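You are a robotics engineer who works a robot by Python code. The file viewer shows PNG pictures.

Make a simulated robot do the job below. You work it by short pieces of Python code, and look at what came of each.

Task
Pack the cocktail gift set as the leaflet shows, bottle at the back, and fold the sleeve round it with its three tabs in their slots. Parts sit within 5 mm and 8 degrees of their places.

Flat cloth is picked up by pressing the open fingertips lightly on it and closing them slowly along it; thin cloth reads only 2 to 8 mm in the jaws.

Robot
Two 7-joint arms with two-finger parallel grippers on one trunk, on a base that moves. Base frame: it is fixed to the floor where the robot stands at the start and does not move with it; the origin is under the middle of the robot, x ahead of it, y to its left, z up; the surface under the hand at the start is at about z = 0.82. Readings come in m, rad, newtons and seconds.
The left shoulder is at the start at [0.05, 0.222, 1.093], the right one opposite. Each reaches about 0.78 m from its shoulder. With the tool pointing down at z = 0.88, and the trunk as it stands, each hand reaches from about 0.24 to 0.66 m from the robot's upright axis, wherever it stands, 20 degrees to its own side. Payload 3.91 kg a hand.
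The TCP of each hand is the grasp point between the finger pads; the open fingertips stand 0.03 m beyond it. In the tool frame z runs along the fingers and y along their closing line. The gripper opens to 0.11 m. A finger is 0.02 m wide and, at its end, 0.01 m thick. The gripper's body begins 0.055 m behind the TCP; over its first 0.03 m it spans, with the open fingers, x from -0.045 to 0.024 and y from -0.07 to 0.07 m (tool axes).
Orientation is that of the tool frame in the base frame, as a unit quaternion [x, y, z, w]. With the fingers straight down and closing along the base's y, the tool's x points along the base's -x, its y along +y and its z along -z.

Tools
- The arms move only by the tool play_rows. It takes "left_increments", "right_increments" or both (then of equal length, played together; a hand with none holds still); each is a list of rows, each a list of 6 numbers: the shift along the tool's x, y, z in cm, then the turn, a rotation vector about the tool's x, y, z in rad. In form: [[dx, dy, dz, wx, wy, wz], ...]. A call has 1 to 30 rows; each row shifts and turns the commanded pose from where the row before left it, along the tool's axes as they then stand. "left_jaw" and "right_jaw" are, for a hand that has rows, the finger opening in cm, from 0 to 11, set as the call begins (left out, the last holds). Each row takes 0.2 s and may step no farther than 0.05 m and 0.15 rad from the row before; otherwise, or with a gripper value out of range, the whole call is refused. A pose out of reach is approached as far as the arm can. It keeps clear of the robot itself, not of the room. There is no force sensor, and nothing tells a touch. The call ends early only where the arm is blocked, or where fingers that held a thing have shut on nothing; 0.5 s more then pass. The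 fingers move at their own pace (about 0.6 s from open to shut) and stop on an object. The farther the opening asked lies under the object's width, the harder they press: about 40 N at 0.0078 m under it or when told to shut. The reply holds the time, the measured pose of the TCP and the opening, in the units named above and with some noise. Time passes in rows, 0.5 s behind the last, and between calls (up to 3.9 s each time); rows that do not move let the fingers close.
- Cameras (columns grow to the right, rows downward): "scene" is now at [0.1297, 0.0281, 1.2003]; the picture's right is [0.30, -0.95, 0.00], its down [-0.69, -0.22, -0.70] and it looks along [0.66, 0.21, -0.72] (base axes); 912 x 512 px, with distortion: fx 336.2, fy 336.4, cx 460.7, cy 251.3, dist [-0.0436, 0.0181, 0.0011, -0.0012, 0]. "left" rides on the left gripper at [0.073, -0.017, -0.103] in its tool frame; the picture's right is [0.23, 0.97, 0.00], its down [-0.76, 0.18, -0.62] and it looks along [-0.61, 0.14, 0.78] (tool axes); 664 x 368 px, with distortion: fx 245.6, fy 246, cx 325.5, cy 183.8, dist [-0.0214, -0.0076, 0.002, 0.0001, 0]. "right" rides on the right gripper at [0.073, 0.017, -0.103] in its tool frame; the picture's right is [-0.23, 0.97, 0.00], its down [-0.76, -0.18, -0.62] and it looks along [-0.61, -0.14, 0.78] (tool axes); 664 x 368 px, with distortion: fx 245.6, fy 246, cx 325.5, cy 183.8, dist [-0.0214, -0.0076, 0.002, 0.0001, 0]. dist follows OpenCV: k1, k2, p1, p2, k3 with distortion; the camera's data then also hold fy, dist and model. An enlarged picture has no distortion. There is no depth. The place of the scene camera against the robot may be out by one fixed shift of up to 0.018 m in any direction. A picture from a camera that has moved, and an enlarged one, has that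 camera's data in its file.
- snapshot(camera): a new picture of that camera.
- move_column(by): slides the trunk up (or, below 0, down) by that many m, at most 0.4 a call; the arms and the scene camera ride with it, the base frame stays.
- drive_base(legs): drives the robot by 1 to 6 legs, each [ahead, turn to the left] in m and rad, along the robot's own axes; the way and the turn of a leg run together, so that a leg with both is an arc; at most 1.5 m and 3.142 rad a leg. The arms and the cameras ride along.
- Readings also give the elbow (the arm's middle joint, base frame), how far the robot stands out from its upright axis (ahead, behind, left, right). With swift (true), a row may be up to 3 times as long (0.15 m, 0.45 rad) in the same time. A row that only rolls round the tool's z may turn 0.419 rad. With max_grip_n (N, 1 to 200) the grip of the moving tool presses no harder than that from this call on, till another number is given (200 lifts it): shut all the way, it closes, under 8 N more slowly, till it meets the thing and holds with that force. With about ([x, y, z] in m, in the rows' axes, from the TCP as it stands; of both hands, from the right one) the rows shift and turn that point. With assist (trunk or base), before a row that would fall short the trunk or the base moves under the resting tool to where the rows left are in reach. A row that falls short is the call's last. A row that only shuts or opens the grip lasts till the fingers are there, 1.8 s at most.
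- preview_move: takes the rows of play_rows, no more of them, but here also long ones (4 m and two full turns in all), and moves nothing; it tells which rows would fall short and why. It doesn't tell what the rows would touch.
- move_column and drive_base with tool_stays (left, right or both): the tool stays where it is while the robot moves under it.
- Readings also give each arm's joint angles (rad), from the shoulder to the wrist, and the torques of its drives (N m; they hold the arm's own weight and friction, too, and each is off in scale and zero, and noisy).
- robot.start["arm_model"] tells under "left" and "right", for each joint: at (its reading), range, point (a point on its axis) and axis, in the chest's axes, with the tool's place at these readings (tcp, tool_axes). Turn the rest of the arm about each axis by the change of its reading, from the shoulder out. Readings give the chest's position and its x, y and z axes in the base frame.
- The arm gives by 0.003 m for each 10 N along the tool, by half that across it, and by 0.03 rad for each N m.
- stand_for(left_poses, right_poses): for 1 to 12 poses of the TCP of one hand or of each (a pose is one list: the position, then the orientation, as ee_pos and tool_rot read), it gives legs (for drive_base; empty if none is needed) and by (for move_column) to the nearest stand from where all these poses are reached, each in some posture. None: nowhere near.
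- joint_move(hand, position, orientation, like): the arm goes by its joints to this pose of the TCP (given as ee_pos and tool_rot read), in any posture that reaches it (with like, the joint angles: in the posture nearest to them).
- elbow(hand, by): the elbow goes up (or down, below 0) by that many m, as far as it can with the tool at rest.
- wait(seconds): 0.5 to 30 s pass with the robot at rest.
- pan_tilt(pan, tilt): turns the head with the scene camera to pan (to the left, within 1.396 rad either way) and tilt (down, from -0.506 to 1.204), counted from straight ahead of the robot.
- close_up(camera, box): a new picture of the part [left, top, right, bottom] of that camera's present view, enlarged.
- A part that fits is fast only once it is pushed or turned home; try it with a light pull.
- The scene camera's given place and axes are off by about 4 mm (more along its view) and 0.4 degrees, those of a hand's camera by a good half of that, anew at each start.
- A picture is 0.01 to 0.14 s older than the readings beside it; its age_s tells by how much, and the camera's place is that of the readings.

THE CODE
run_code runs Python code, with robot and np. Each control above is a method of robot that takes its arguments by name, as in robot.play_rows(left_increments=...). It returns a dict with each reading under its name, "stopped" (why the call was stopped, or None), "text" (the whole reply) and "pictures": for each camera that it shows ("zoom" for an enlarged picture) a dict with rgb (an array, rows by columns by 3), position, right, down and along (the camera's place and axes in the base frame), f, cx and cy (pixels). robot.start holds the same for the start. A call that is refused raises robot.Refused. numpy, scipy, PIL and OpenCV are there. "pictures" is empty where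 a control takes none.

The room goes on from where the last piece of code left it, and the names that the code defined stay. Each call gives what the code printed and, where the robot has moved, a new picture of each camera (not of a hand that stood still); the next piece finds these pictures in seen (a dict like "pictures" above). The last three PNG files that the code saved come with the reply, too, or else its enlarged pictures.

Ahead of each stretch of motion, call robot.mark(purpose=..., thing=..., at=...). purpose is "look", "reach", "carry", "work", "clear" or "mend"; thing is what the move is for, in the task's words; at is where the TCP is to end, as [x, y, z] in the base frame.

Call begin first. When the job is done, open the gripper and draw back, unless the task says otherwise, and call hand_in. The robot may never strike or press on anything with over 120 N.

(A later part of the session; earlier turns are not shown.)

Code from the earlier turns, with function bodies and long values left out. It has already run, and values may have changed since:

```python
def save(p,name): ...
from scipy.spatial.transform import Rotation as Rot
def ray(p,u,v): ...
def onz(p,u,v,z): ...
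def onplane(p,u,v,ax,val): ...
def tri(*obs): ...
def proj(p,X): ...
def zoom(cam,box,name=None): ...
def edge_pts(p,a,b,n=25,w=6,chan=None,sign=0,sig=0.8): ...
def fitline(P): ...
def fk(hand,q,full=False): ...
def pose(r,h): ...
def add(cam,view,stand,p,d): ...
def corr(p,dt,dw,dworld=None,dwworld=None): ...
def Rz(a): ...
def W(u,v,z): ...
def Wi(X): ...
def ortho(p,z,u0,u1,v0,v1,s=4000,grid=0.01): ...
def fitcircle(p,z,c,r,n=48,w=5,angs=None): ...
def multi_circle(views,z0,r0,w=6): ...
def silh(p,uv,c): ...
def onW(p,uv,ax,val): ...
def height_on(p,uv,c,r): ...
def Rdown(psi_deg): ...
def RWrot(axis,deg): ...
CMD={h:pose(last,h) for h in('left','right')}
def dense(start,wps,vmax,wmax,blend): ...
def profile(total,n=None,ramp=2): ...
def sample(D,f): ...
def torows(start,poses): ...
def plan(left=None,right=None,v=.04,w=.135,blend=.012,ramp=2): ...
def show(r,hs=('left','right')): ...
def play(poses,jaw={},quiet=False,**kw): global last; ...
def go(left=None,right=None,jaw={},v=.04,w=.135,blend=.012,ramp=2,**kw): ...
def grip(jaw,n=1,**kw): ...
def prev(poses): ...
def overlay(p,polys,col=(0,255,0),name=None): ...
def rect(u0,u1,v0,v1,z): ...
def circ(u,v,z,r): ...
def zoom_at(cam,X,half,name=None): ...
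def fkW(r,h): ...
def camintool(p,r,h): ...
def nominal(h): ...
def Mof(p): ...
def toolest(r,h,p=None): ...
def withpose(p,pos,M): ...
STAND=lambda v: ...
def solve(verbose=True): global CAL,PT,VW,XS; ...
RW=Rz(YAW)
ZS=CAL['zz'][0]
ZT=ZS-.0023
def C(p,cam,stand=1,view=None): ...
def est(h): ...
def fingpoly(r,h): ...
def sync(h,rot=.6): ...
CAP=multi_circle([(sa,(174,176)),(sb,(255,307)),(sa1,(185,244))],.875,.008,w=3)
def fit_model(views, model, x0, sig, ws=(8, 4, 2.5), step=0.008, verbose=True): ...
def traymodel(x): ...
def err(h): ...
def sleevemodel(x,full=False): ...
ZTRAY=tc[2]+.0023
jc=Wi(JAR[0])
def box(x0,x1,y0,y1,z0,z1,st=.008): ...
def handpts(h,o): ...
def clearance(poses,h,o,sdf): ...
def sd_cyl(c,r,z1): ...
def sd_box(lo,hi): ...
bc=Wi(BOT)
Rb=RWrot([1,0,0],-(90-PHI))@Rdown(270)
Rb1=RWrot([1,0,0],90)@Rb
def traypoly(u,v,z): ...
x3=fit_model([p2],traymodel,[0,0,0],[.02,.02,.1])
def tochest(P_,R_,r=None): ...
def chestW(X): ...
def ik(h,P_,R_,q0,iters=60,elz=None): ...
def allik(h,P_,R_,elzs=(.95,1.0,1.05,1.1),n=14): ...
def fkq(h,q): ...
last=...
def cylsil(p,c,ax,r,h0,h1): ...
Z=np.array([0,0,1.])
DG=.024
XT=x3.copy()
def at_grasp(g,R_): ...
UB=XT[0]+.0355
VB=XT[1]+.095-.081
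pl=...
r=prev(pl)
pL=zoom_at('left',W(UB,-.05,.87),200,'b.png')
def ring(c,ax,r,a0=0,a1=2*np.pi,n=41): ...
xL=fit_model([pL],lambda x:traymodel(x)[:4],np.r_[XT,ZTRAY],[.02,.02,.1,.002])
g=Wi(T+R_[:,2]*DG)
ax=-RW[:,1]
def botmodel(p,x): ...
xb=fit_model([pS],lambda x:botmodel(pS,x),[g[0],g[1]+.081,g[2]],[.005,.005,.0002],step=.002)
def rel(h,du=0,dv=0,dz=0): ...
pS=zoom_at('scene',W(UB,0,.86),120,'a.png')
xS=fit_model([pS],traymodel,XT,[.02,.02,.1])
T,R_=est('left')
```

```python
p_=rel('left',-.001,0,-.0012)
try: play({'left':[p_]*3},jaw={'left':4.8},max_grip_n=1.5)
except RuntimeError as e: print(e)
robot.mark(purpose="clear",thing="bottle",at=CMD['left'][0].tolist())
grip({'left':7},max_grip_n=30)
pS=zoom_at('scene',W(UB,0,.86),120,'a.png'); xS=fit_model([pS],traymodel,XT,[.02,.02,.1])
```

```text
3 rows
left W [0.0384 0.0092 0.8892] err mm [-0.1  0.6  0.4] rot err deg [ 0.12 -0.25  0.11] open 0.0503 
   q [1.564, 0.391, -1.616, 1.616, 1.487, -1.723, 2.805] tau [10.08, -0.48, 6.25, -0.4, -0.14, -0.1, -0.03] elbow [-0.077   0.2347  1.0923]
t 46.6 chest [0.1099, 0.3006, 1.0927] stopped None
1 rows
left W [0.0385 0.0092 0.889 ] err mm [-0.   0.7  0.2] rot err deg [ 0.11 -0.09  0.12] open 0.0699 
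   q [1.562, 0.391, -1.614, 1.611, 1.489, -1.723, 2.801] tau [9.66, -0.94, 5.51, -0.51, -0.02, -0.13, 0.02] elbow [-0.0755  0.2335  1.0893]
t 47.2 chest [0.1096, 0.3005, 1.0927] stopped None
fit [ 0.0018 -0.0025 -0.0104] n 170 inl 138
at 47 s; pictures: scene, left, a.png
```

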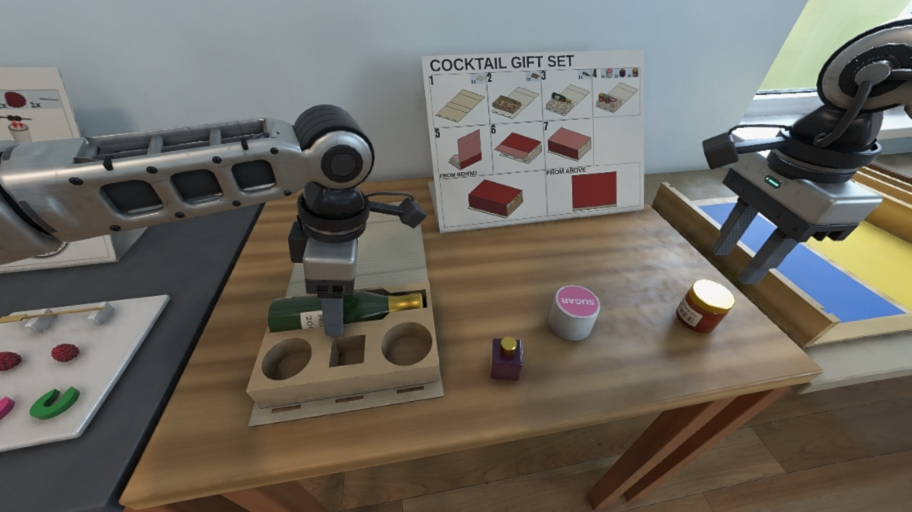

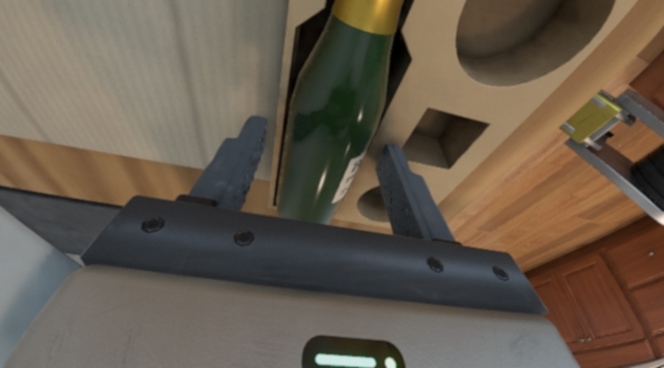

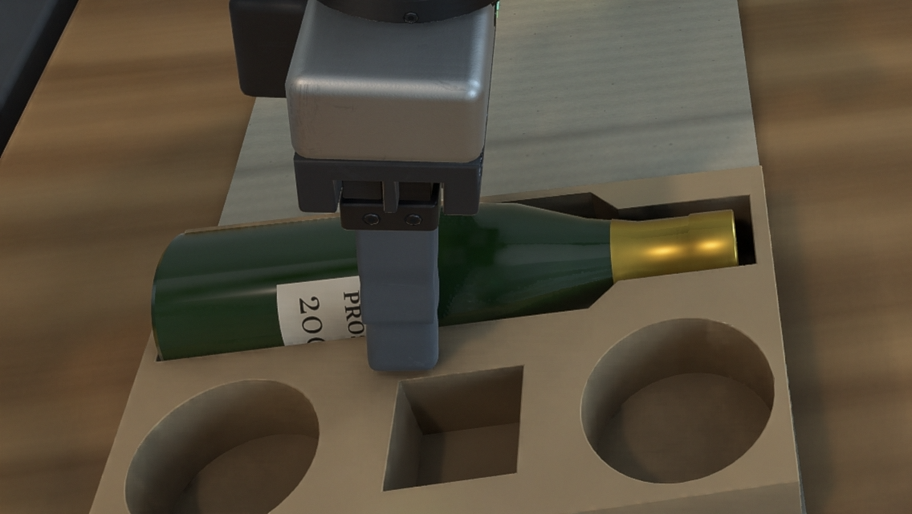

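```python
robot.mark(purpose="clear",thing="bottle",at=W(.15,.19,.95).tolist())
PSJ=84
pl=plan(left=[rel('left',0,-.008,.055),(W(.15,.19,.95),Rdown(180))],right=[(W(jc[0],jc[1],.925),Rdown(PSJ))],blend=.012)
r=prev(pl); assert r['text'].startswith('every')
play(pl,jaw={'right':7.5})
def discfit(cam,c,r,half,ws=(8,4,2.5),name=None):
    p=zoom_at(cam,W(*c),half); x=fit_model([p],lambda x:[circ(x[0],x[1],x[2],r)],c,[.01,.01,.00005],ws=ws,step=.004)
    if name: overlay(p,[circ(*x,r)]+fingpoly(last,'right'),name=name)
    return x
xj=discfit('right',jc,.0248,130,name='a.png'); xj2=discfit('scene',jc,.0245,80)
def check_scene(name='b.png'):
    p2=zoom_at('scene',W(-.01,0,.84),140)
    xs=fit_model([p2],lambda x:sleevemodel(x,False),[0,0,0],[.02,.02,.1],verbose=False)
    x3=fit_model([p2],traymodel,XT,[.02,.02,.1],verbose=False); print('sleeve',xs,'tray',x3,'rel',x3-xs)
    if name: save(p2,name)
    return xs,x3,p2
xs,XT,p2=check_scene()
print(Wi(est('right')[0]),Wi(CMD['right'][0]))
```

```text
every row is in reach
15 rows
left W [0.1474 0.1893 0.9506] err mm [-2.6 -0.7  0.6] rot err deg [ 0.13 -0.34  0.03] open 0.0699 
   q [1.637, 0.672, -1.518, 1.159, 1.576, -1.676, 0.501] tau [11.35, -1.07, 5.16, -0.32, -0.05, 0.04, -0.05] elbow [-0.1107  0.3105  1.1092]
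right W [-0.0345 -0.4768  0.9243] err mm [-0.2  0.7 -0.7] rot err deg [-0.25 -0.4  -0.1 ] open 0.0751 
   q [1.674, 1.396, -1.613, 1.897, -1.543, 1.62, -0.974] tau [7.66, -1.48, 4.71, -0.66, -0.05, -0.25, 0.02] elbow [-0.2961 -0.5902  1.0967]
t 50.7 chest [0.1097, 0.3005, 1.0928] stopped None
fit [-0.0341 -0.4761  0.8765] n 42 inl 34
fit [-0.035  -0.477   0.8754] n 42 inl 41
sleeve [-0.0012  0.0004 -0.    ] tray [ 0.0017 -0.0025 -0.0104] rel [ 0.0029 -0.0029 -0.0104]
[-0.0346 -0.4762  0.9245] [-0.0343 -0.4775  0.925 ]
at 51 s; pictures: scene, right, left, a.png, b.png
```

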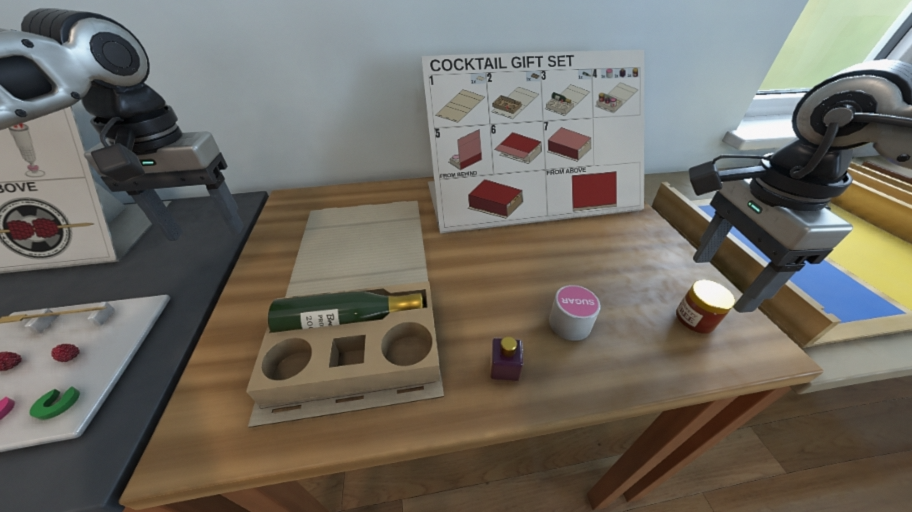

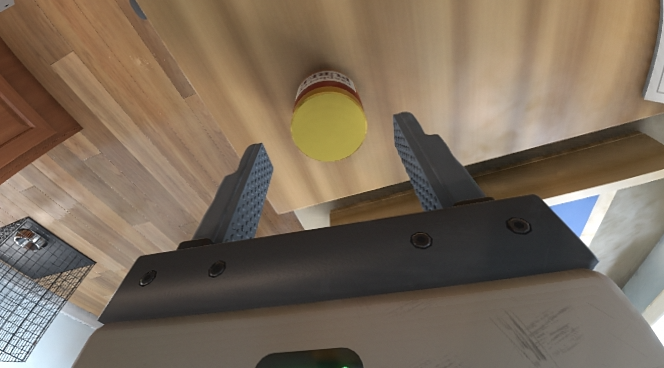

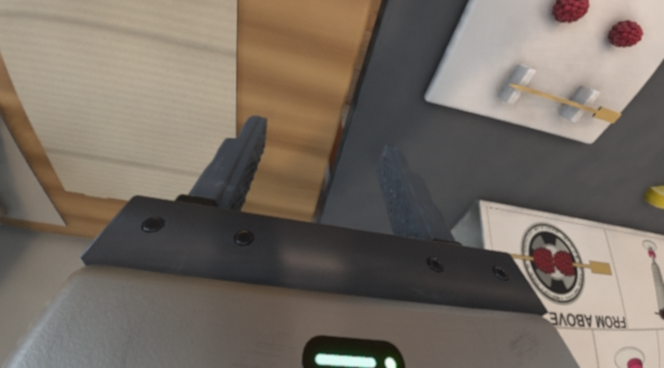

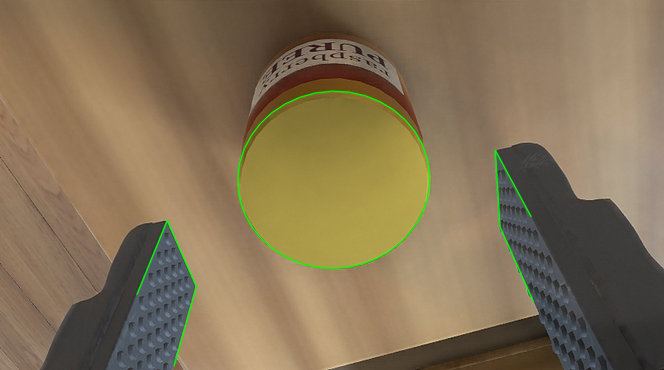

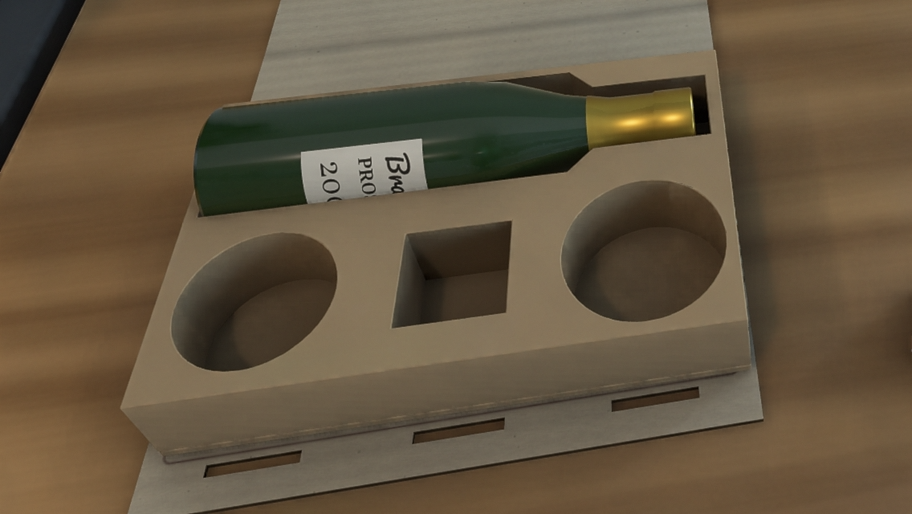

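```python
def botfit(p):
    def m(x):
        c=W(x[0],x[1],x[2]); a=RW@np.array([x[3],-1,x[4]]); a/=np.linalg.norm(a)
        s=cylsil(p,c,a,.0253,.006,.1); s=[max(s,key=lambda l:l[0][2])]
        return s+cylsil(p,c,a,.0133,.176,.188)+[ring(c+a*.1895,a,.013,-.6,2.2,9),ring(c+a*.002,a,.0245,.2,2.2,15),ring(c+a*.0375,a,.0254,.2,.8,5),ring(c+a*.0828,a,.0254,.2,.8,5)]
    x=fit_model([p],m,[XT[0]+.0355,.095,.852,0,0],[.0005,.005,.005,.002,.03],step=.002); overlay(p,m(x),name='c.png'); return x
botfit(p2)
robot.mark(purpose="reach",thing="jar of puree",at=W(-.0338,-.4772,.889).tolist())
go(right=[(W(-.0338,-.4775,.8895),Rdown(PSJ))],v=.02)
xj=discfit('right',[-.0341,-.4761,.875],.0248,150)
T=Wi(est('right')[0]); print(T)
assert abs(err('right')[2])<.004 and np.linalg.norm(xj[:2]-T[:2])<.004
grip({'right':0},max_grip_n=25)
assert last['right_opening']>.045
ZJ=est('right')[0][2]
def pocket(du,dv): return Wi(W(XT[0],XT[1],0)+Rz(XT[2])@RW@np.array([du,dv,0]))
pj_=pocket(-.0308,.069)
robot.mark(purpose="carry",thing="jar of puree",at=W(pj_[0],pj_[1],ZJ+.007).tolist())
pl=plan(right=[rel('right',0,0,.085),(W(pj_[0],pj_[1]-.01,.97),Rdown(178)),(W(pj_[0],pj_[1],.8895+.046),Rdown(180))],blend=.016)
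r=prev(pl); assert r['text'].startswith('every')
play(pl)
def hover_check(r_,ztop):
    T,R_=est('right'); t=Wi(T); print('tcp',t,'tilt',np.degrees(R_[:,2]@RW)[:2])
    pR=zoom_at('right',T+R_[:,2]*.05,220)
    xr=fit_model([pR],traymodel,np.r_[XT,ZTRAY],[.02,.02,.1,.0005])
    xo=fit_model([pR],lambda x:[circ(x[0],x[1],x[2],r_)],[t[0],t[1],t[2]+ztop],[.01,.01,.00002],step=.003)
    overlay(pR,traymodel(xr)+[circ(*xo,r_)],name='a.png'); check_scene()
    return xr,xo,t
xr,xo,t=hover_check(.0248,.875-ZJ); print(pj_)
```

```text
fit [ 0.0335  0.0952  0.8568  0.0307 -0.0559] n 79 inl 76
4 rows
right W [-0.0338 -0.4769  0.889 ] err mm [-0.   0.6 -0.5] rot err deg [-0.25 -0.4  -0.1 ] open 0.0751 
   q [1.599, 1.396, -1.646, 1.894, -1.588, 1.522, -0.977] tau [7.22, -0.8, 4.67, -0.48, -0.07, -0.33, 0.09] elbow [-0.2996 -0.5901  1.092 ]
t 51.9 chest [0.1097, 0.3005, 1.0928] stopped None
fit [-0.034  -0.4764  0.8757] n 42 inl 35
[-0.0341 -0.4773  0.8891]
1 rows
right W [-0.0332 -0.4768  0.8907] err mm [0.6 0.7 1.2] rot err deg [-0.25 -0.24 -0.1 ] open 0.0509 
   q [1.599, 1.395, -1.646, 1.89, -1.588, 1.524, -0.977] tau [7.86, -0.01, 4.97, -0.02, -0.02, -0.36, 0.08] elbow [-0.2978 -0.5921  1.093 ]
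t 53.1 chest [0.1097, 0.3005, 1.0928] stopped None
every row is in reach
18 rows
right W [-0.0251  0.0677  0.9345] err mm [ 3.3  0.9 -1. ] rot err deg [ 0.12 -0.11  0.14] open 0.0509 
   q [1.67, -0.239, -1.574, 1.218, -1.473, 1.576, -1.696] tau [12.28, 1.07, 4.52, -0.69, 0.01, -0.28, 0.02] elbow [-0.0798 -0.2167  1.1203]
t 57.1 chest [0.1098, 0.3005, 1.0931] stopped None
tcp [-0.0258  0.0678  0.9348] tilt [0.1324 0.1136]
fit [ 0.0012 -0.0037 -0.0128  0.8572] n 185 inl 172
fit [-0.0247  0.0676  0.9197] n 41 inl 38
sleeve [-0.0013  0.0004 -0.0002] tray [ 0.0016 -0.0025 -0.0113] rel [ 0.0029 -0.003  -0.0111]
[-0.0283  0.0668  0.    ]
at 57 s; pictures: scene, right, c.png, a.png, b.png
```

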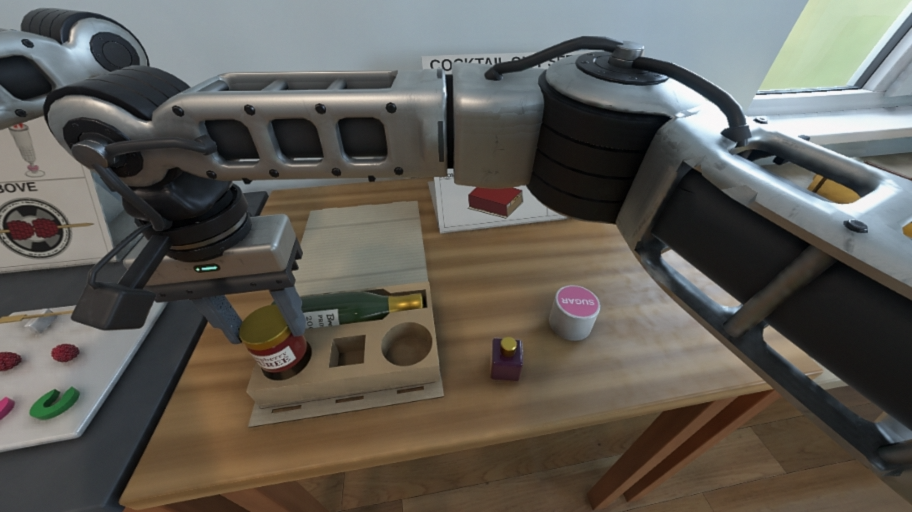

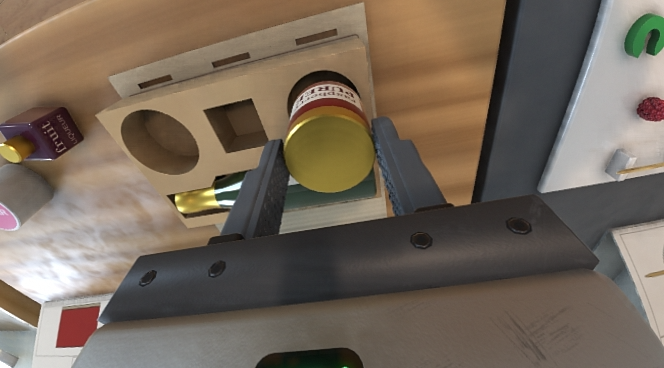

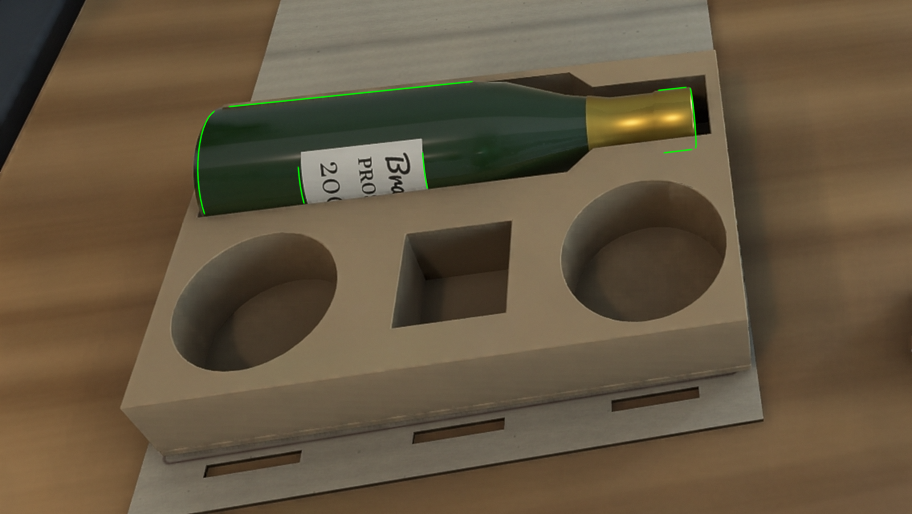

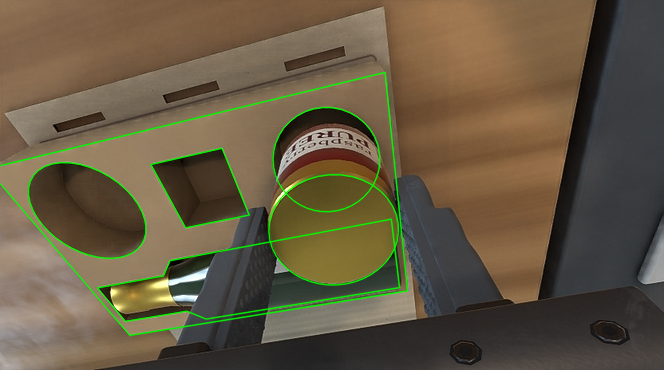

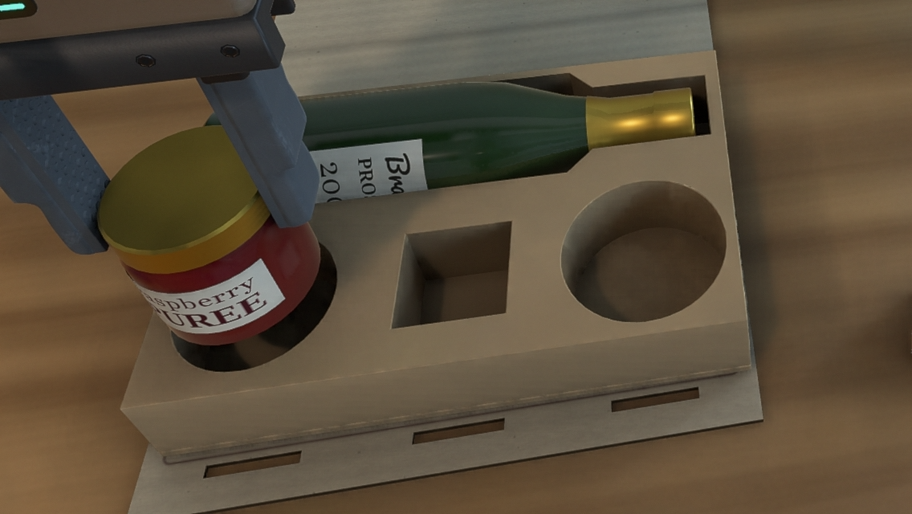

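```python
pn=zoom_at('right',W(.036,-.06,.855),56,'a.png'); pb_=zoom_at('right',W(.036,.07,.865),60,'b.png'); pn2=zoom_at('scene',W(.036,-.07,.855),50,'c.png')
```

```text
at 57 s; pictures: a.png, b.png, c.png
```

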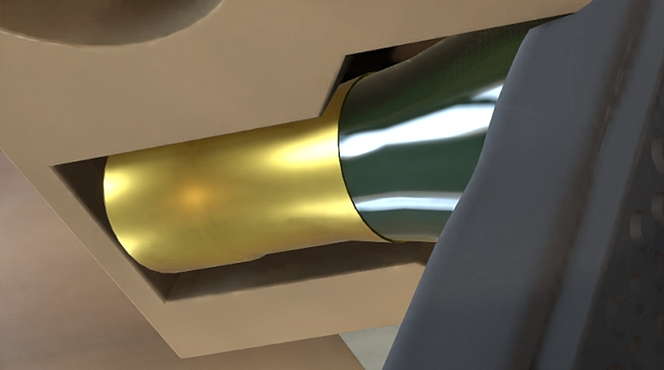

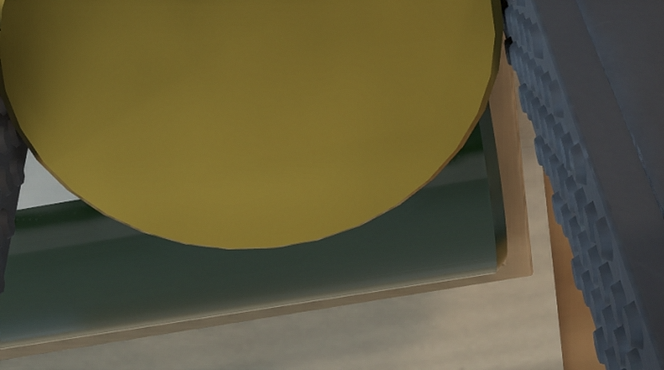

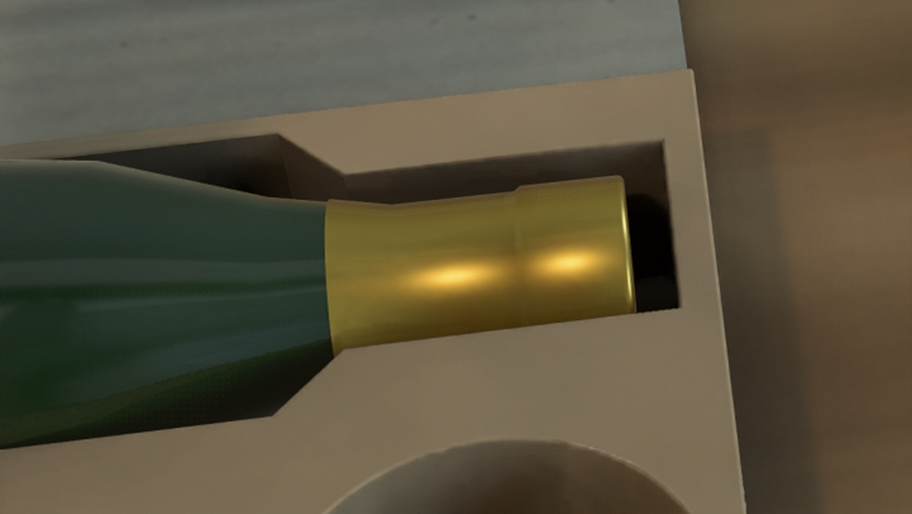

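```python
def axis_z(p,uv,u,r):
    o,d=ray(p,*uv); o=Wi(o); d=d@RW; n=np.array([-d[2],d[0]]); n/=np.linalg.norm(n)
    return round(o[2]+(-r-n[0]*(u-o[0]))/n[1],4)
print('base end v',onW(pb_,(491,110),2,.876),onW(pb_,(507,250),2,.872),'tray corner',onW(pb_,(532,274),2,.8572))
print('neck end v',onW(pn2,(629,220),2,.864),'wall',onW(pn2,(671,220),2,ZTRAY))
print('axis z at base (hand cam)',axis_z(pb_,(480,275),.0378,.0254),'scene',axis_z(p2,(240,105),.0382,.0254),'shoulder',axis_z(p2,(460,83),.0372,.0254),'neck',axis_z(pn2,(570,180),.0363,.0135))
```

```text
base end v [0.0186 0.0945 0.876 ] [0.049  0.0945 0.872 ] tray corner [0.0689 0.0994 0.8572]
neck end v [ 0.0317 -0.0949  0.864 ] wall [ 0.0363 -0.1011  0.8576]
axis z at base (hand cam) 0.8514 scene 0.8516 shoulder 0.8501 neck 0.8489
at 57 s; pictures: none, as the robot has not moved
```

```python
def pocket_of(x,du,dv): return Wi(W(x[0],x[1],0)+Rz(x[2])@RW@np.array([du,dv,0]))
d=pocket_of(xr,-.0308,.069)[:2]-xo[:2]; print(d)
go(right=[rel('right',d[0],d[1],-.0045)],v=.01)
xr,xo,t=hover_check(.0248,.875-ZJ); d=pocket_of(xr,-.0308,.069)[:2]-xo[:2]; print(d)
assert np.linalg.norm(d)<.0016
go(right=[rel('right',d[0]/2,d[1]/2,ZJ+.0085-t[2])],v=.008)
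xr,xo,t=hover_check(.0248,.875-ZJ); d=pocket_of(xr,-.0308,.069)[:2]-xo[:2]; print(d)
```

```text
[-0.0041 -0.0019]
2 rows
right W [-0.0319  0.0649  0.9298] err mm [ 0.5  0.  -1.2] rot err deg [0.11 0.   0.03] open 0.0509 
   q [1.663, -0.227, -1.581, 1.255, -1.478, 1.567, -1.674] tau [12.64, 1.29, 5.41, -0.61, 0.03, -0.23, 0.09] elbow [-0.0822 -0.2209  1.1188]
t 57.9 chest [0.1098, 0.3005, 1.093] stopped None
tcp [-0.0313  0.065   0.9302] tilt [0.0745 0.1168]
fit [ 0.0006 -0.0042 -0.013   0.8574] n 178 inl 154
fit [-0.0302  0.0648  0.9151] n 41 inl 33
sleeve [-0.0013  0.0004  0.0001] tray [ 0.0016 -0.0027 -0.0119] rel [ 0.003  -0.0031 -0.012 ]
[0.0008 0.0004]
6 rows
right W [-0.0311  0.0661  0.8986] err mm [ 0.9  1.  -0.8] rot err deg [0.11 0.   0.03] open 0.0509 
   q [1.611, -0.229, -1.628, 1.258, -1.517, 1.518, -1.67] tau [12.15, 0.41, 4.72, -0.83, -0.05, -0.26, 0.07] elbow [-0.0788 -0.2169  1.1007]
t 59.5 chest [0.1098, 0.3006, 1.093] stopped None
tcp [-0.0313  0.0658  0.8994] tilt [0.127  0.0833]
fit [ 0.0007 -0.0031 -0.0157  0.8578] n 132 inl 111
fit [-0.0302  0.0656  0.8843] n 41 inl 35
sleeve [-0.0014  0.0004  0.0003] tray [ 0.0017 -0.0028 -0.0136] rel [ 0.0031 -0.0032 -0.0139]
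[0.0012 0.0008]
at 60 s; pictures: scene, right, a.png, b.png
```

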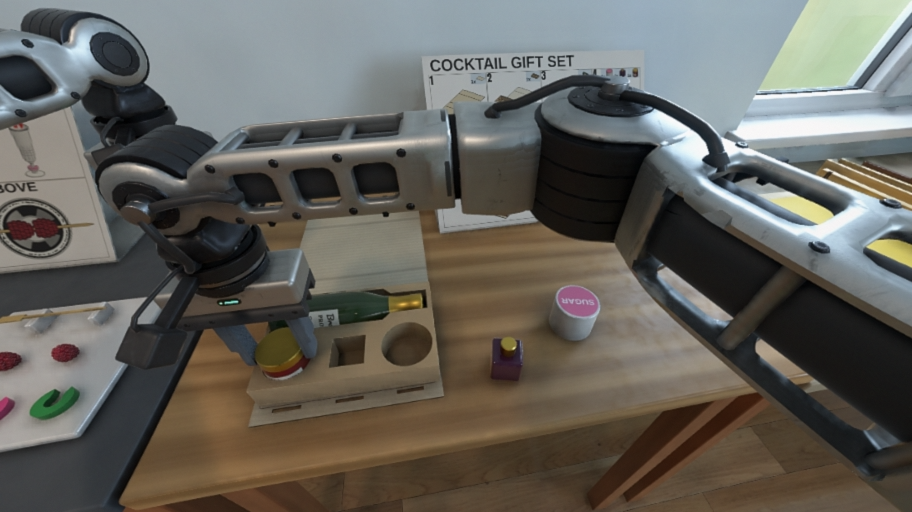

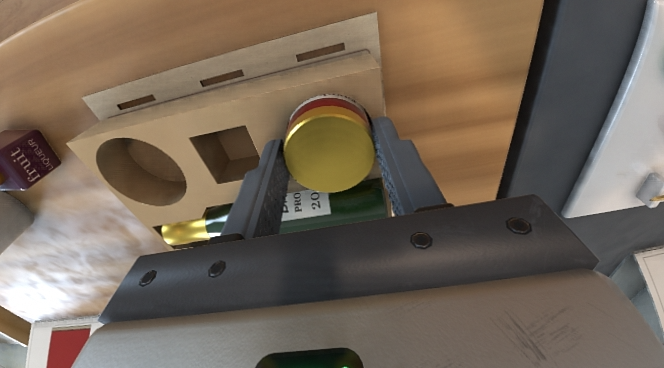

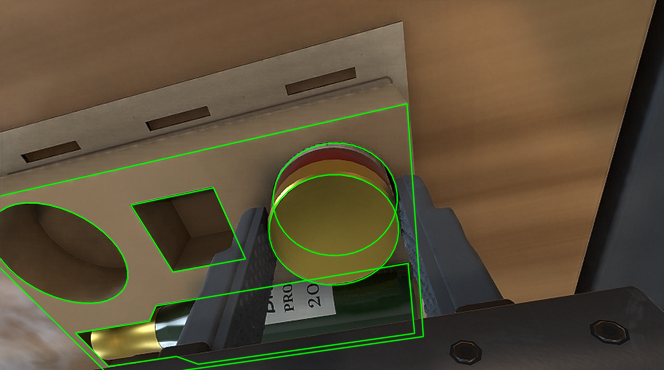

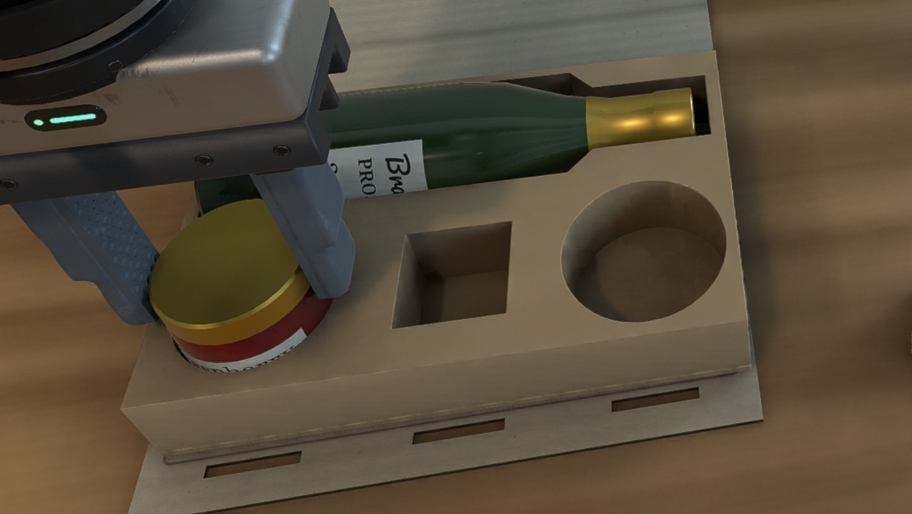

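```python
robot.mark(purpose="mend",thing="tray (back onto its outline)",at=rel('right',-.004,.004,0)[0].tolist())
go(right=[rel('right',-.004,.004,-.0005)],v=.003)
xs,XT,p2=check_scene()
xr,xo,t=hover_check(.0248,.875-ZJ); d=pocket_of(xr,-.0308,.069)[:2]-xo[:2]; print(d)
```

```text
4 rows
right W [-0.0334  0.0685  0.8993] err mm [ 2.6 -0.6  0.4] rot err deg [ 0.01 -0.23 -0.08] open 0.0509 
   q [1.611, -0.237, -1.63, 1.26, -1.518, 1.517, -1.66] tau [11.15, -1.63, 4.91, 0.02, 0.49, -0.53, 0.12] elbow [-0.0806 -0.2148  1.1025]
t 60.6 chest [0.1099, 0.3004, 1.0931] stopped None
sleeve [ 0.0007  0.0017 -0.0017] tray [-0.0006 -0.0013 -0.0118] rel [-0.0013 -0.0031 -0.0101]
tcp [-0.0341  0.068   0.8989] tilt [0.2836 0.0019]
fit [-0.0011 -0.0023 -0.0157  0.8575] n 136 inl 109
fit [-0.0332  0.0677  0.8838] n 41 inl 38
sleeve [ 0.0007  0.0017 -0.0016] tray [-0.0005 -0.0014 -0.0119] rel [-0.0013 -0.0031 -0.0103]
[ 0.0023 -0.0005]
at 61 s; pictures: scene, right, a.png, b.png
```

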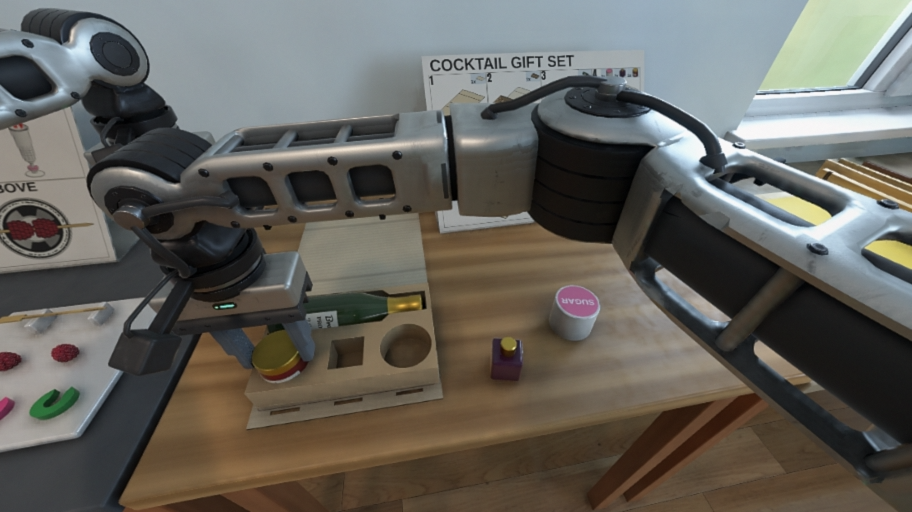

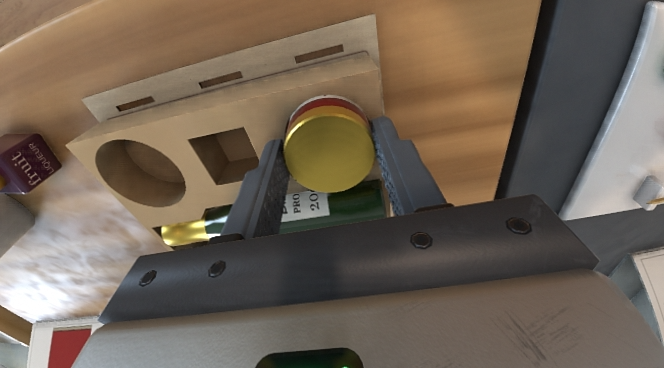

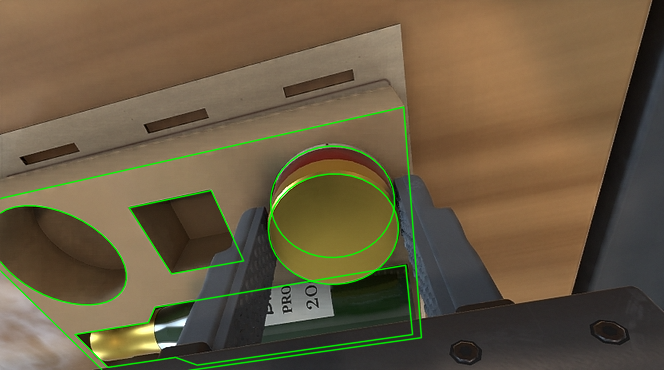

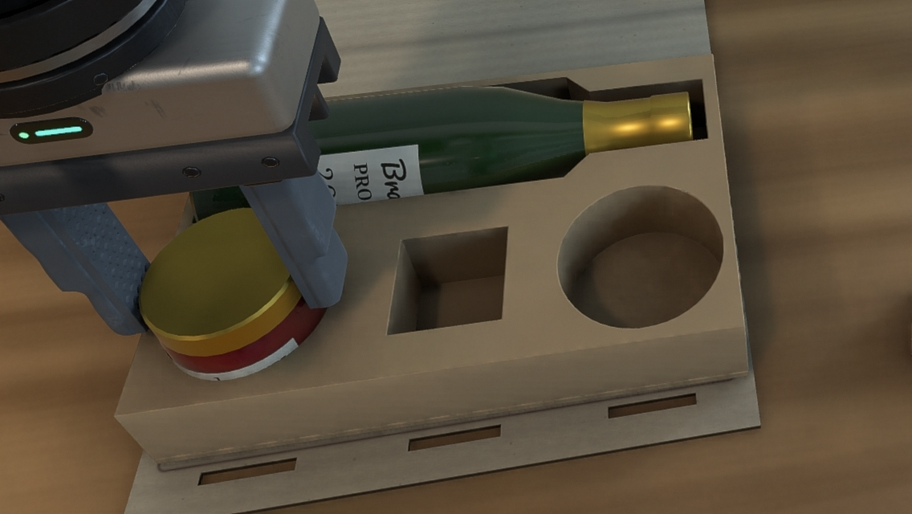

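```python
XSL=np.array([-.0035,.0017,0])
def check_scene(name='b.png'):
    global XSL,XT
    p2=zoom_at('scene',W(-.01,0,.84),140)
    x3=fit_model([p2],traymodel,XT,[.02,.02,.1],ws=(12,6,3,2.5),verbose=False)
    def outl(x): return sleevemodel(x,False)[:1]
    xs=fit_model([p2],outl,XSL,[.02,.02,.1],ws=(12,6),verbose=False)
    xs=fit_model([p2],lambda x:sleevemodel(x,False),xs,[.02,.02,.1],ws=(5,2.5),verbose=False)
    print('sleeve',xs,'tray',x3,'rel',x3-xs); XSL=xs; XT=x3
    if name: overlay(p2,sleevemodel(xs)+traymodel(x3)[:1],name=name)
    return xs,x3,p2
check_scene()
sync('left')
robot.mark(purpose="mend",thing="sleeve (hold it while the tray is nudged)",at=W(.18,.072,ZS+.027).tolist())
pl=plan(left=[(W(.18,.072,.89),Rdown(180)),(W(.18,.072,ZS+.036),Rdown(180))],blend=.01)
r=prev(pl); assert r['text'].startswith('every')
play(pl,jaw={'left':4.5})
pL=zoom_at('left',W(.16,.06,.822),200); overlay(pL,sleevemodel(XSL,True)+fingpoly(last,'left'),name='a.png')
print(Wi(est('left')[0]))
```

```text
sleeve [-0.0035  0.0018  0.0009] tray [-0.0006 -0.0014 -0.0119] rel [ 0.003  -0.0032 -0.0128]
sync left [-2.4 -0.4  1. ] [ 0.19 -0.3   0.18]
every row is in reach
7 rows
left W [0.1815 0.0724 0.8601] err mm [1.5 0.4 2.1] rot err deg [ 0.35 -0.1   0.03] open 0.0451 
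   q [1.487, 0.312, -1.56, 0.874, 1.515, -1.511, 0.578] tau [12.28, -0.09, 4.48, 0.46, -0.08, 0.02, 0.06] elbow [-0.0732  0.2112  1.0681]
t 62.5 chest [0.1099, 0.3005, 1.0931] stopped None
[0.1809 0.0722 0.8604]
at 62 s; pictures: scene, left, b.png, a.png
```

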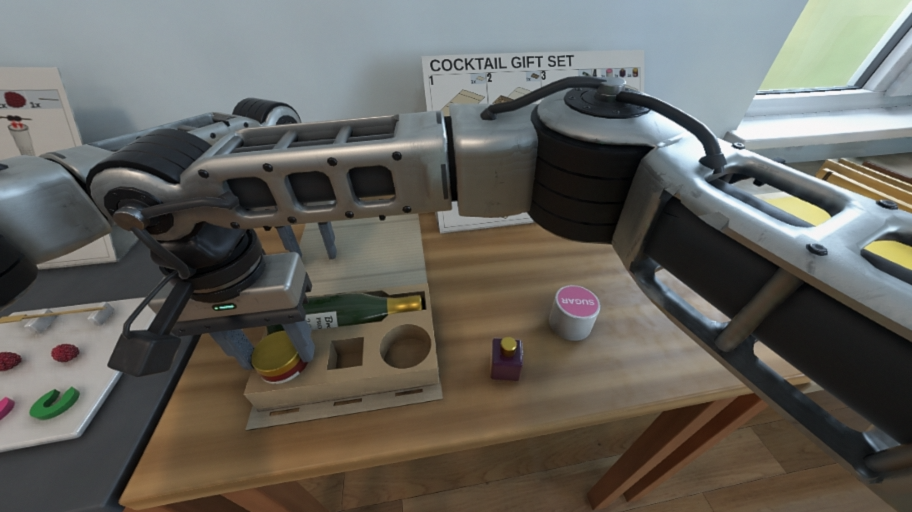

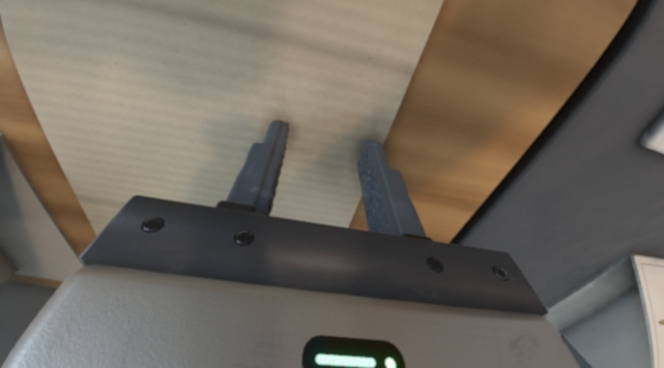

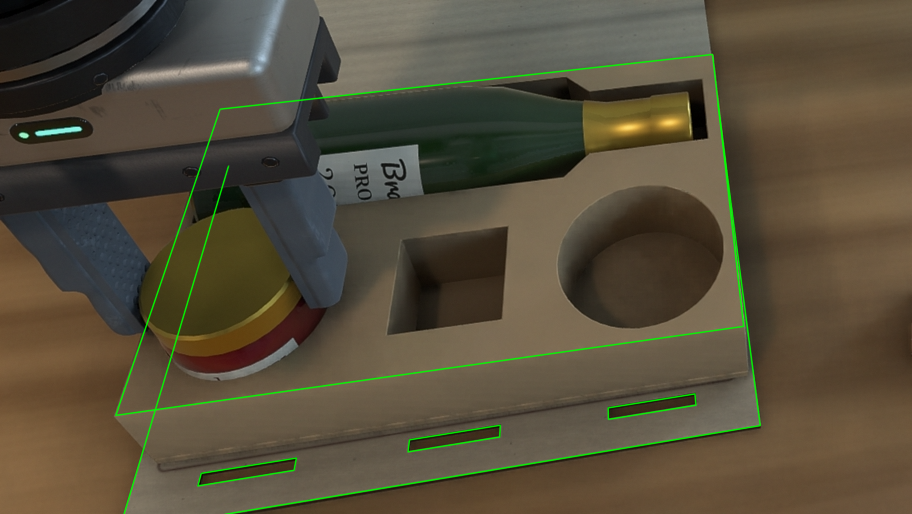

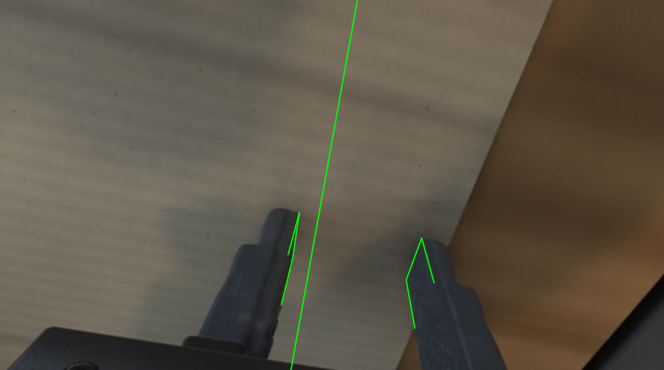

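```python
def force(h,tau0,r=None):
    r=r or last; q=np.array(r[h+'_joint angles']); p,R,pts,axs=fk(h,q,True); p=p+R[:,2]*.03
    J=np.cross(axs,p-pts); w=1/np.array([.7,.7,.5,.5,.08,.08,.08]); dt=np.array(r[h+'_joint torques'])-np.array(tau0)
    F=np.linalg.lstsq(J*w[:,None],dt*w,rcond=None)[0]; return (F@np.array(r['chest axes']))@RW
tauL0=last['left_joint torques']
go(left=[rel('left',0,0,-.0125)],v=.007)
print('F',force('left',tauL0),Wi(est('left')[0]))
go(right=[rel('right',-.0035,.0024,0)],v=.003)
print('F',force('left',tauL0),Wi(est('left')[0]))
xr,xo,t=hover_check(.0248,.875-ZJ); d=pocket_of(xr,-.0308,.069)[:2]-xo[:2]; print(d)
```

```text
4 rows
left W [0.1796 0.0721 0.8521] err mm [-0.4  0.1  6.6] rot err deg [ 0.01 -0.23 -0.08] open 0.0453 
   q [1.47, 0.305, -1.557, 0.86, 1.508, -1.494, 0.569] tau [8.29, -0.4, 2.43, -0.82, -0.32, 0.36, -0.01] elbow [-0.0713  0.2094  1.0631]
t 63.6 chest [0.1091, 0.301, 1.0938] stopped None
F [ 1.9705  0.1462 -8.7399] [0.18   0.0716 0.8528]
4 rows
right W [-0.0387  0.0699  0.8978] err mm [ 0.8 -1.6 -1.1] rot err deg [ 0.01 -0.34 -0.08] open 0.0509 
   q [1.611, -0.243, -1.63, 1.264, -1.518, 1.517, -1.649] tau [12.25, -1.81, 5.22, -0.55, 0.51, -0.47, 0.0] elbow [-0.0807 -0.2147  1.104 ]
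t 64.8 chest [0.1093, 0.3009, 1.0936] stopped None
F [ 2.4053 -0.07   -8.8315] [0.18   0.0716 0.8529]
tcp [-0.0385  0.0701  0.8988] tilt [ 0.3575 -0.0145]
fit [-0.0024 -0.0017 -0.0473  0.8571] n 99 inl 71
fit [-0.0376  0.0698  0.8837] n 39 inl 37
sleeve [-0.0038  0.0046  0.0004] tray [-0.0043  0.0012 -0.0046] rel [-0.0006 -0.0034 -0.005 ]
[ 0.0077 -0.0011]
at 65 s; pictures: scene, right, left, a.png, b.png
```

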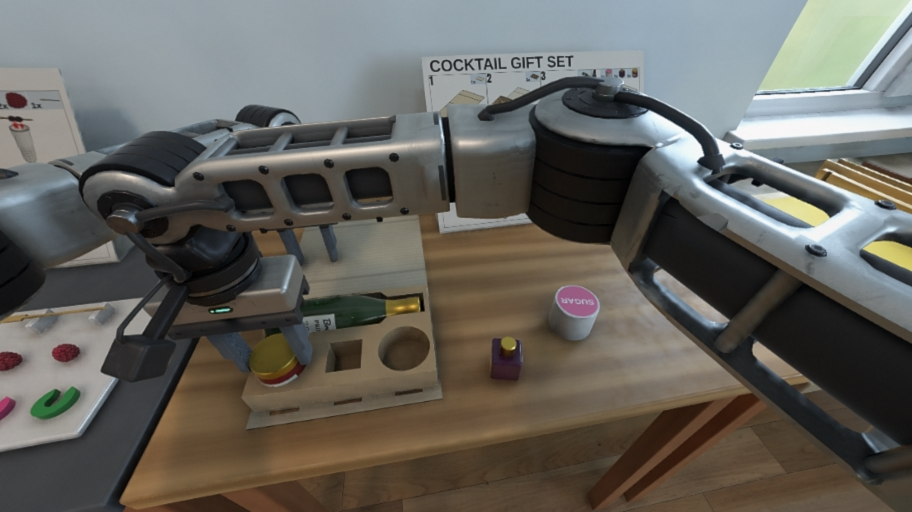

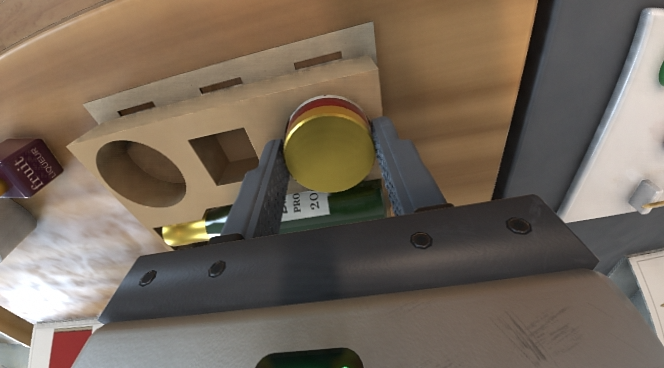

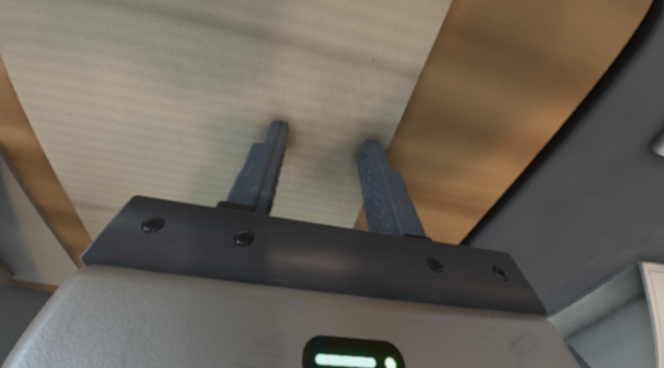

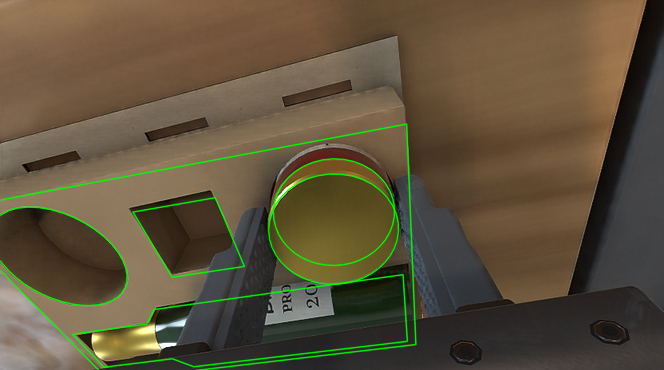

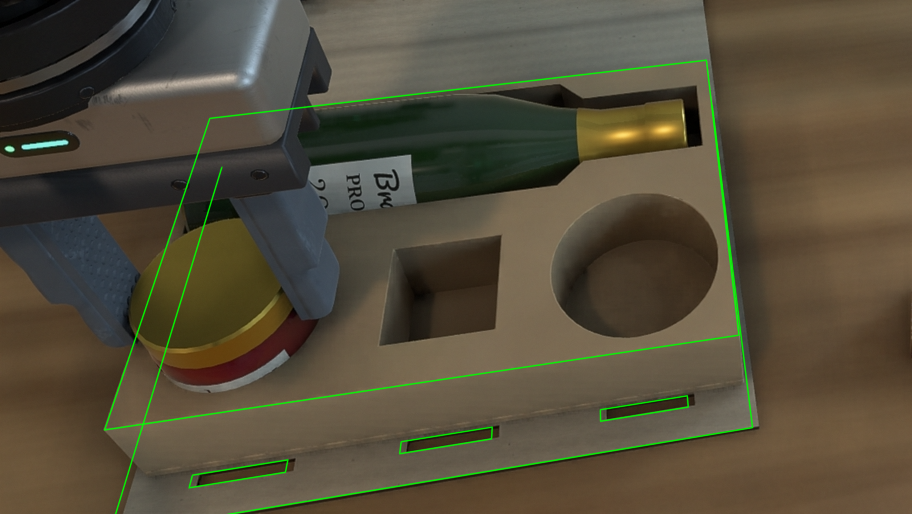

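```python
XSL=np.array([-.0037,.002,0])
def check_scene(name='b.png'):
    global XSL,XT
    p2=zoom_at('scene',W(-.01,0,.84),140)
    x3=fit_model([p2],traymodel,XT,[.02,.02,.1],ws=(10,6,3,2.5),verbose=False)
    xs=fit_model([p2],lambda x:sleevemodel(x,False),XSL,[.02,.02,.1],ws=(4,2.5),step=.004,verbose=False)
    print('sleeve',xs,'tray',x3,'rel',x3-xs); XSL=xs; XT=x3
    if name: overlay(p2,sleevemodel(xs)+traymodel(x3)[:1],name=name)
    return xs,x3,p2
robot.mark(purpose="carry",thing="jar of puree",at=rel('right',.0025,-.0016,-.003)[0].tolist())
go(right=[rel('right',.0025,-.0016,-.003)],v=.005)
xr,xo,t=hover_check(.0248,.875-ZJ); d=pocket_of(xr,-.0308,.069)[:2]-xo[:2]; print(d)
cc=Wi(CAP[0])
# yaw of the square bottle from its edges
def sqmodel(x,z=.858,a=.0168):
    c=W(x[0],x[1],z); R_=RW@Rz(x[2]); return [[c+R_@np.array(q) for q in s] for s in([[a,-.013,0],[a,.013,0]],[[-.013,-a,0],[.013,-a,0]],[[-a,-.013,ZT+.001-z],[-a,.013,ZT+.001-z]])]
pq=zoom_at('scene',W(cc[0],cc[1],.85),76); xq=fit_model([pq],sqmodel,[cc[0],cc[1],np.radians(-14.6)],[.01,.01,.1],step=.002); print(np.degrees(xq[2])); overlay(pq,sqmodel(xq),name='c.png')
PSQ=90+np.degrees(xq[2])
robot.mark(purpose="clear",thing="jar of puree",at=rel('right',0,0,.05)[0].tolist())
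grip({'right':6.3})
robot.mark(purpose="reach",thing="square liqueur bottle",at=W(cc[0],cc[1],.881).tolist())
go(right=[rel('right',0,0,.05),(W(cc[0],cc[1],.945),Rdown(PSQ)),(W(cc[0],cc[1],.916),Rdown(PSQ))],blend=.01)
xc=discfit('right',cc,.0082,100,ws=(12,6,3,2),name='a.png'); print(Wi(est('right')[0]))
```

```text
3 rows
right W [-0.0343  0.0706  0.8943] err mm [ 2.8  0.7 -1.6] rot err deg [ 0.12 -0.11 -0.08] open 0.0509 
   q [1.602, -0.243, -1.634, 1.253, -1.518, 1.51, -1.663] tau [11.54, 0.62, 4.38, -1.16, -0.22, -0.28, -0.04] elbow [-0.0813 -0.2155  1.0999]
t 66.3 chest [0.1091, 0.301, 1.0936] stopped None
tcp [-0.0358  0.0708  0.8956] tilt [0.0894 0.1644]
fit [-0.0048  0.0007 -0.0059  0.8571] n 127 inl 100
fit [-0.0349  0.0706  0.8805] n 40 inl 37
sleeve [-0.0037  0.0023  0.0018] tray [-0.0043  0.0011 -0.0041] rel [-0.0006 -0.0012 -0.0058]
[-0.0003 -0.0007]
fit [-0.0602 -0.1859 -0.2573] n 34 inl 33
-14.742718119839973
1 rows
right W [-0.0352  0.0698  0.8953] err mm [ 1.8 -0.1 -0.6] rot err deg [-0.34 -0.01  0.03] open 0.0632 
   q [1.602, -0.248, -1.635, 1.244, -1.518, 1.517, -1.665] tau [12.34, -0.52, 4.2, -0.92, 0.02, -0.25, 0.1] elbow [-0.0799 -0.2141  1.1014]
t 66.8 chest [0.1091, 0.301, 1.0936] stopped None
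18 rows
right W [-0.0606 -0.1869  0.9166] err mm [ 0.7 -0.1  0.6] rot err deg [ 0.16 -0.01 -0.27] open 0.0632 
   q [1.709, 0.648, -1.677, 2.096, -1.485, 1.494, 0.119] tau [10.65, -1.11, 4.33, -0.68, -0.05, -0.26, 0.09] elbow [-0.1161 -0.4699  1.1285]
t 70.8 chest [0.1092, 0.301, 1.0938] stopped None
fit [-0.0579 -0.1812  0.8867] n 43 inl 42
[-0.0606 -0.1869  0.9164]
at 71 s; pictures: scene, right, b.png, c.png, a.png
```

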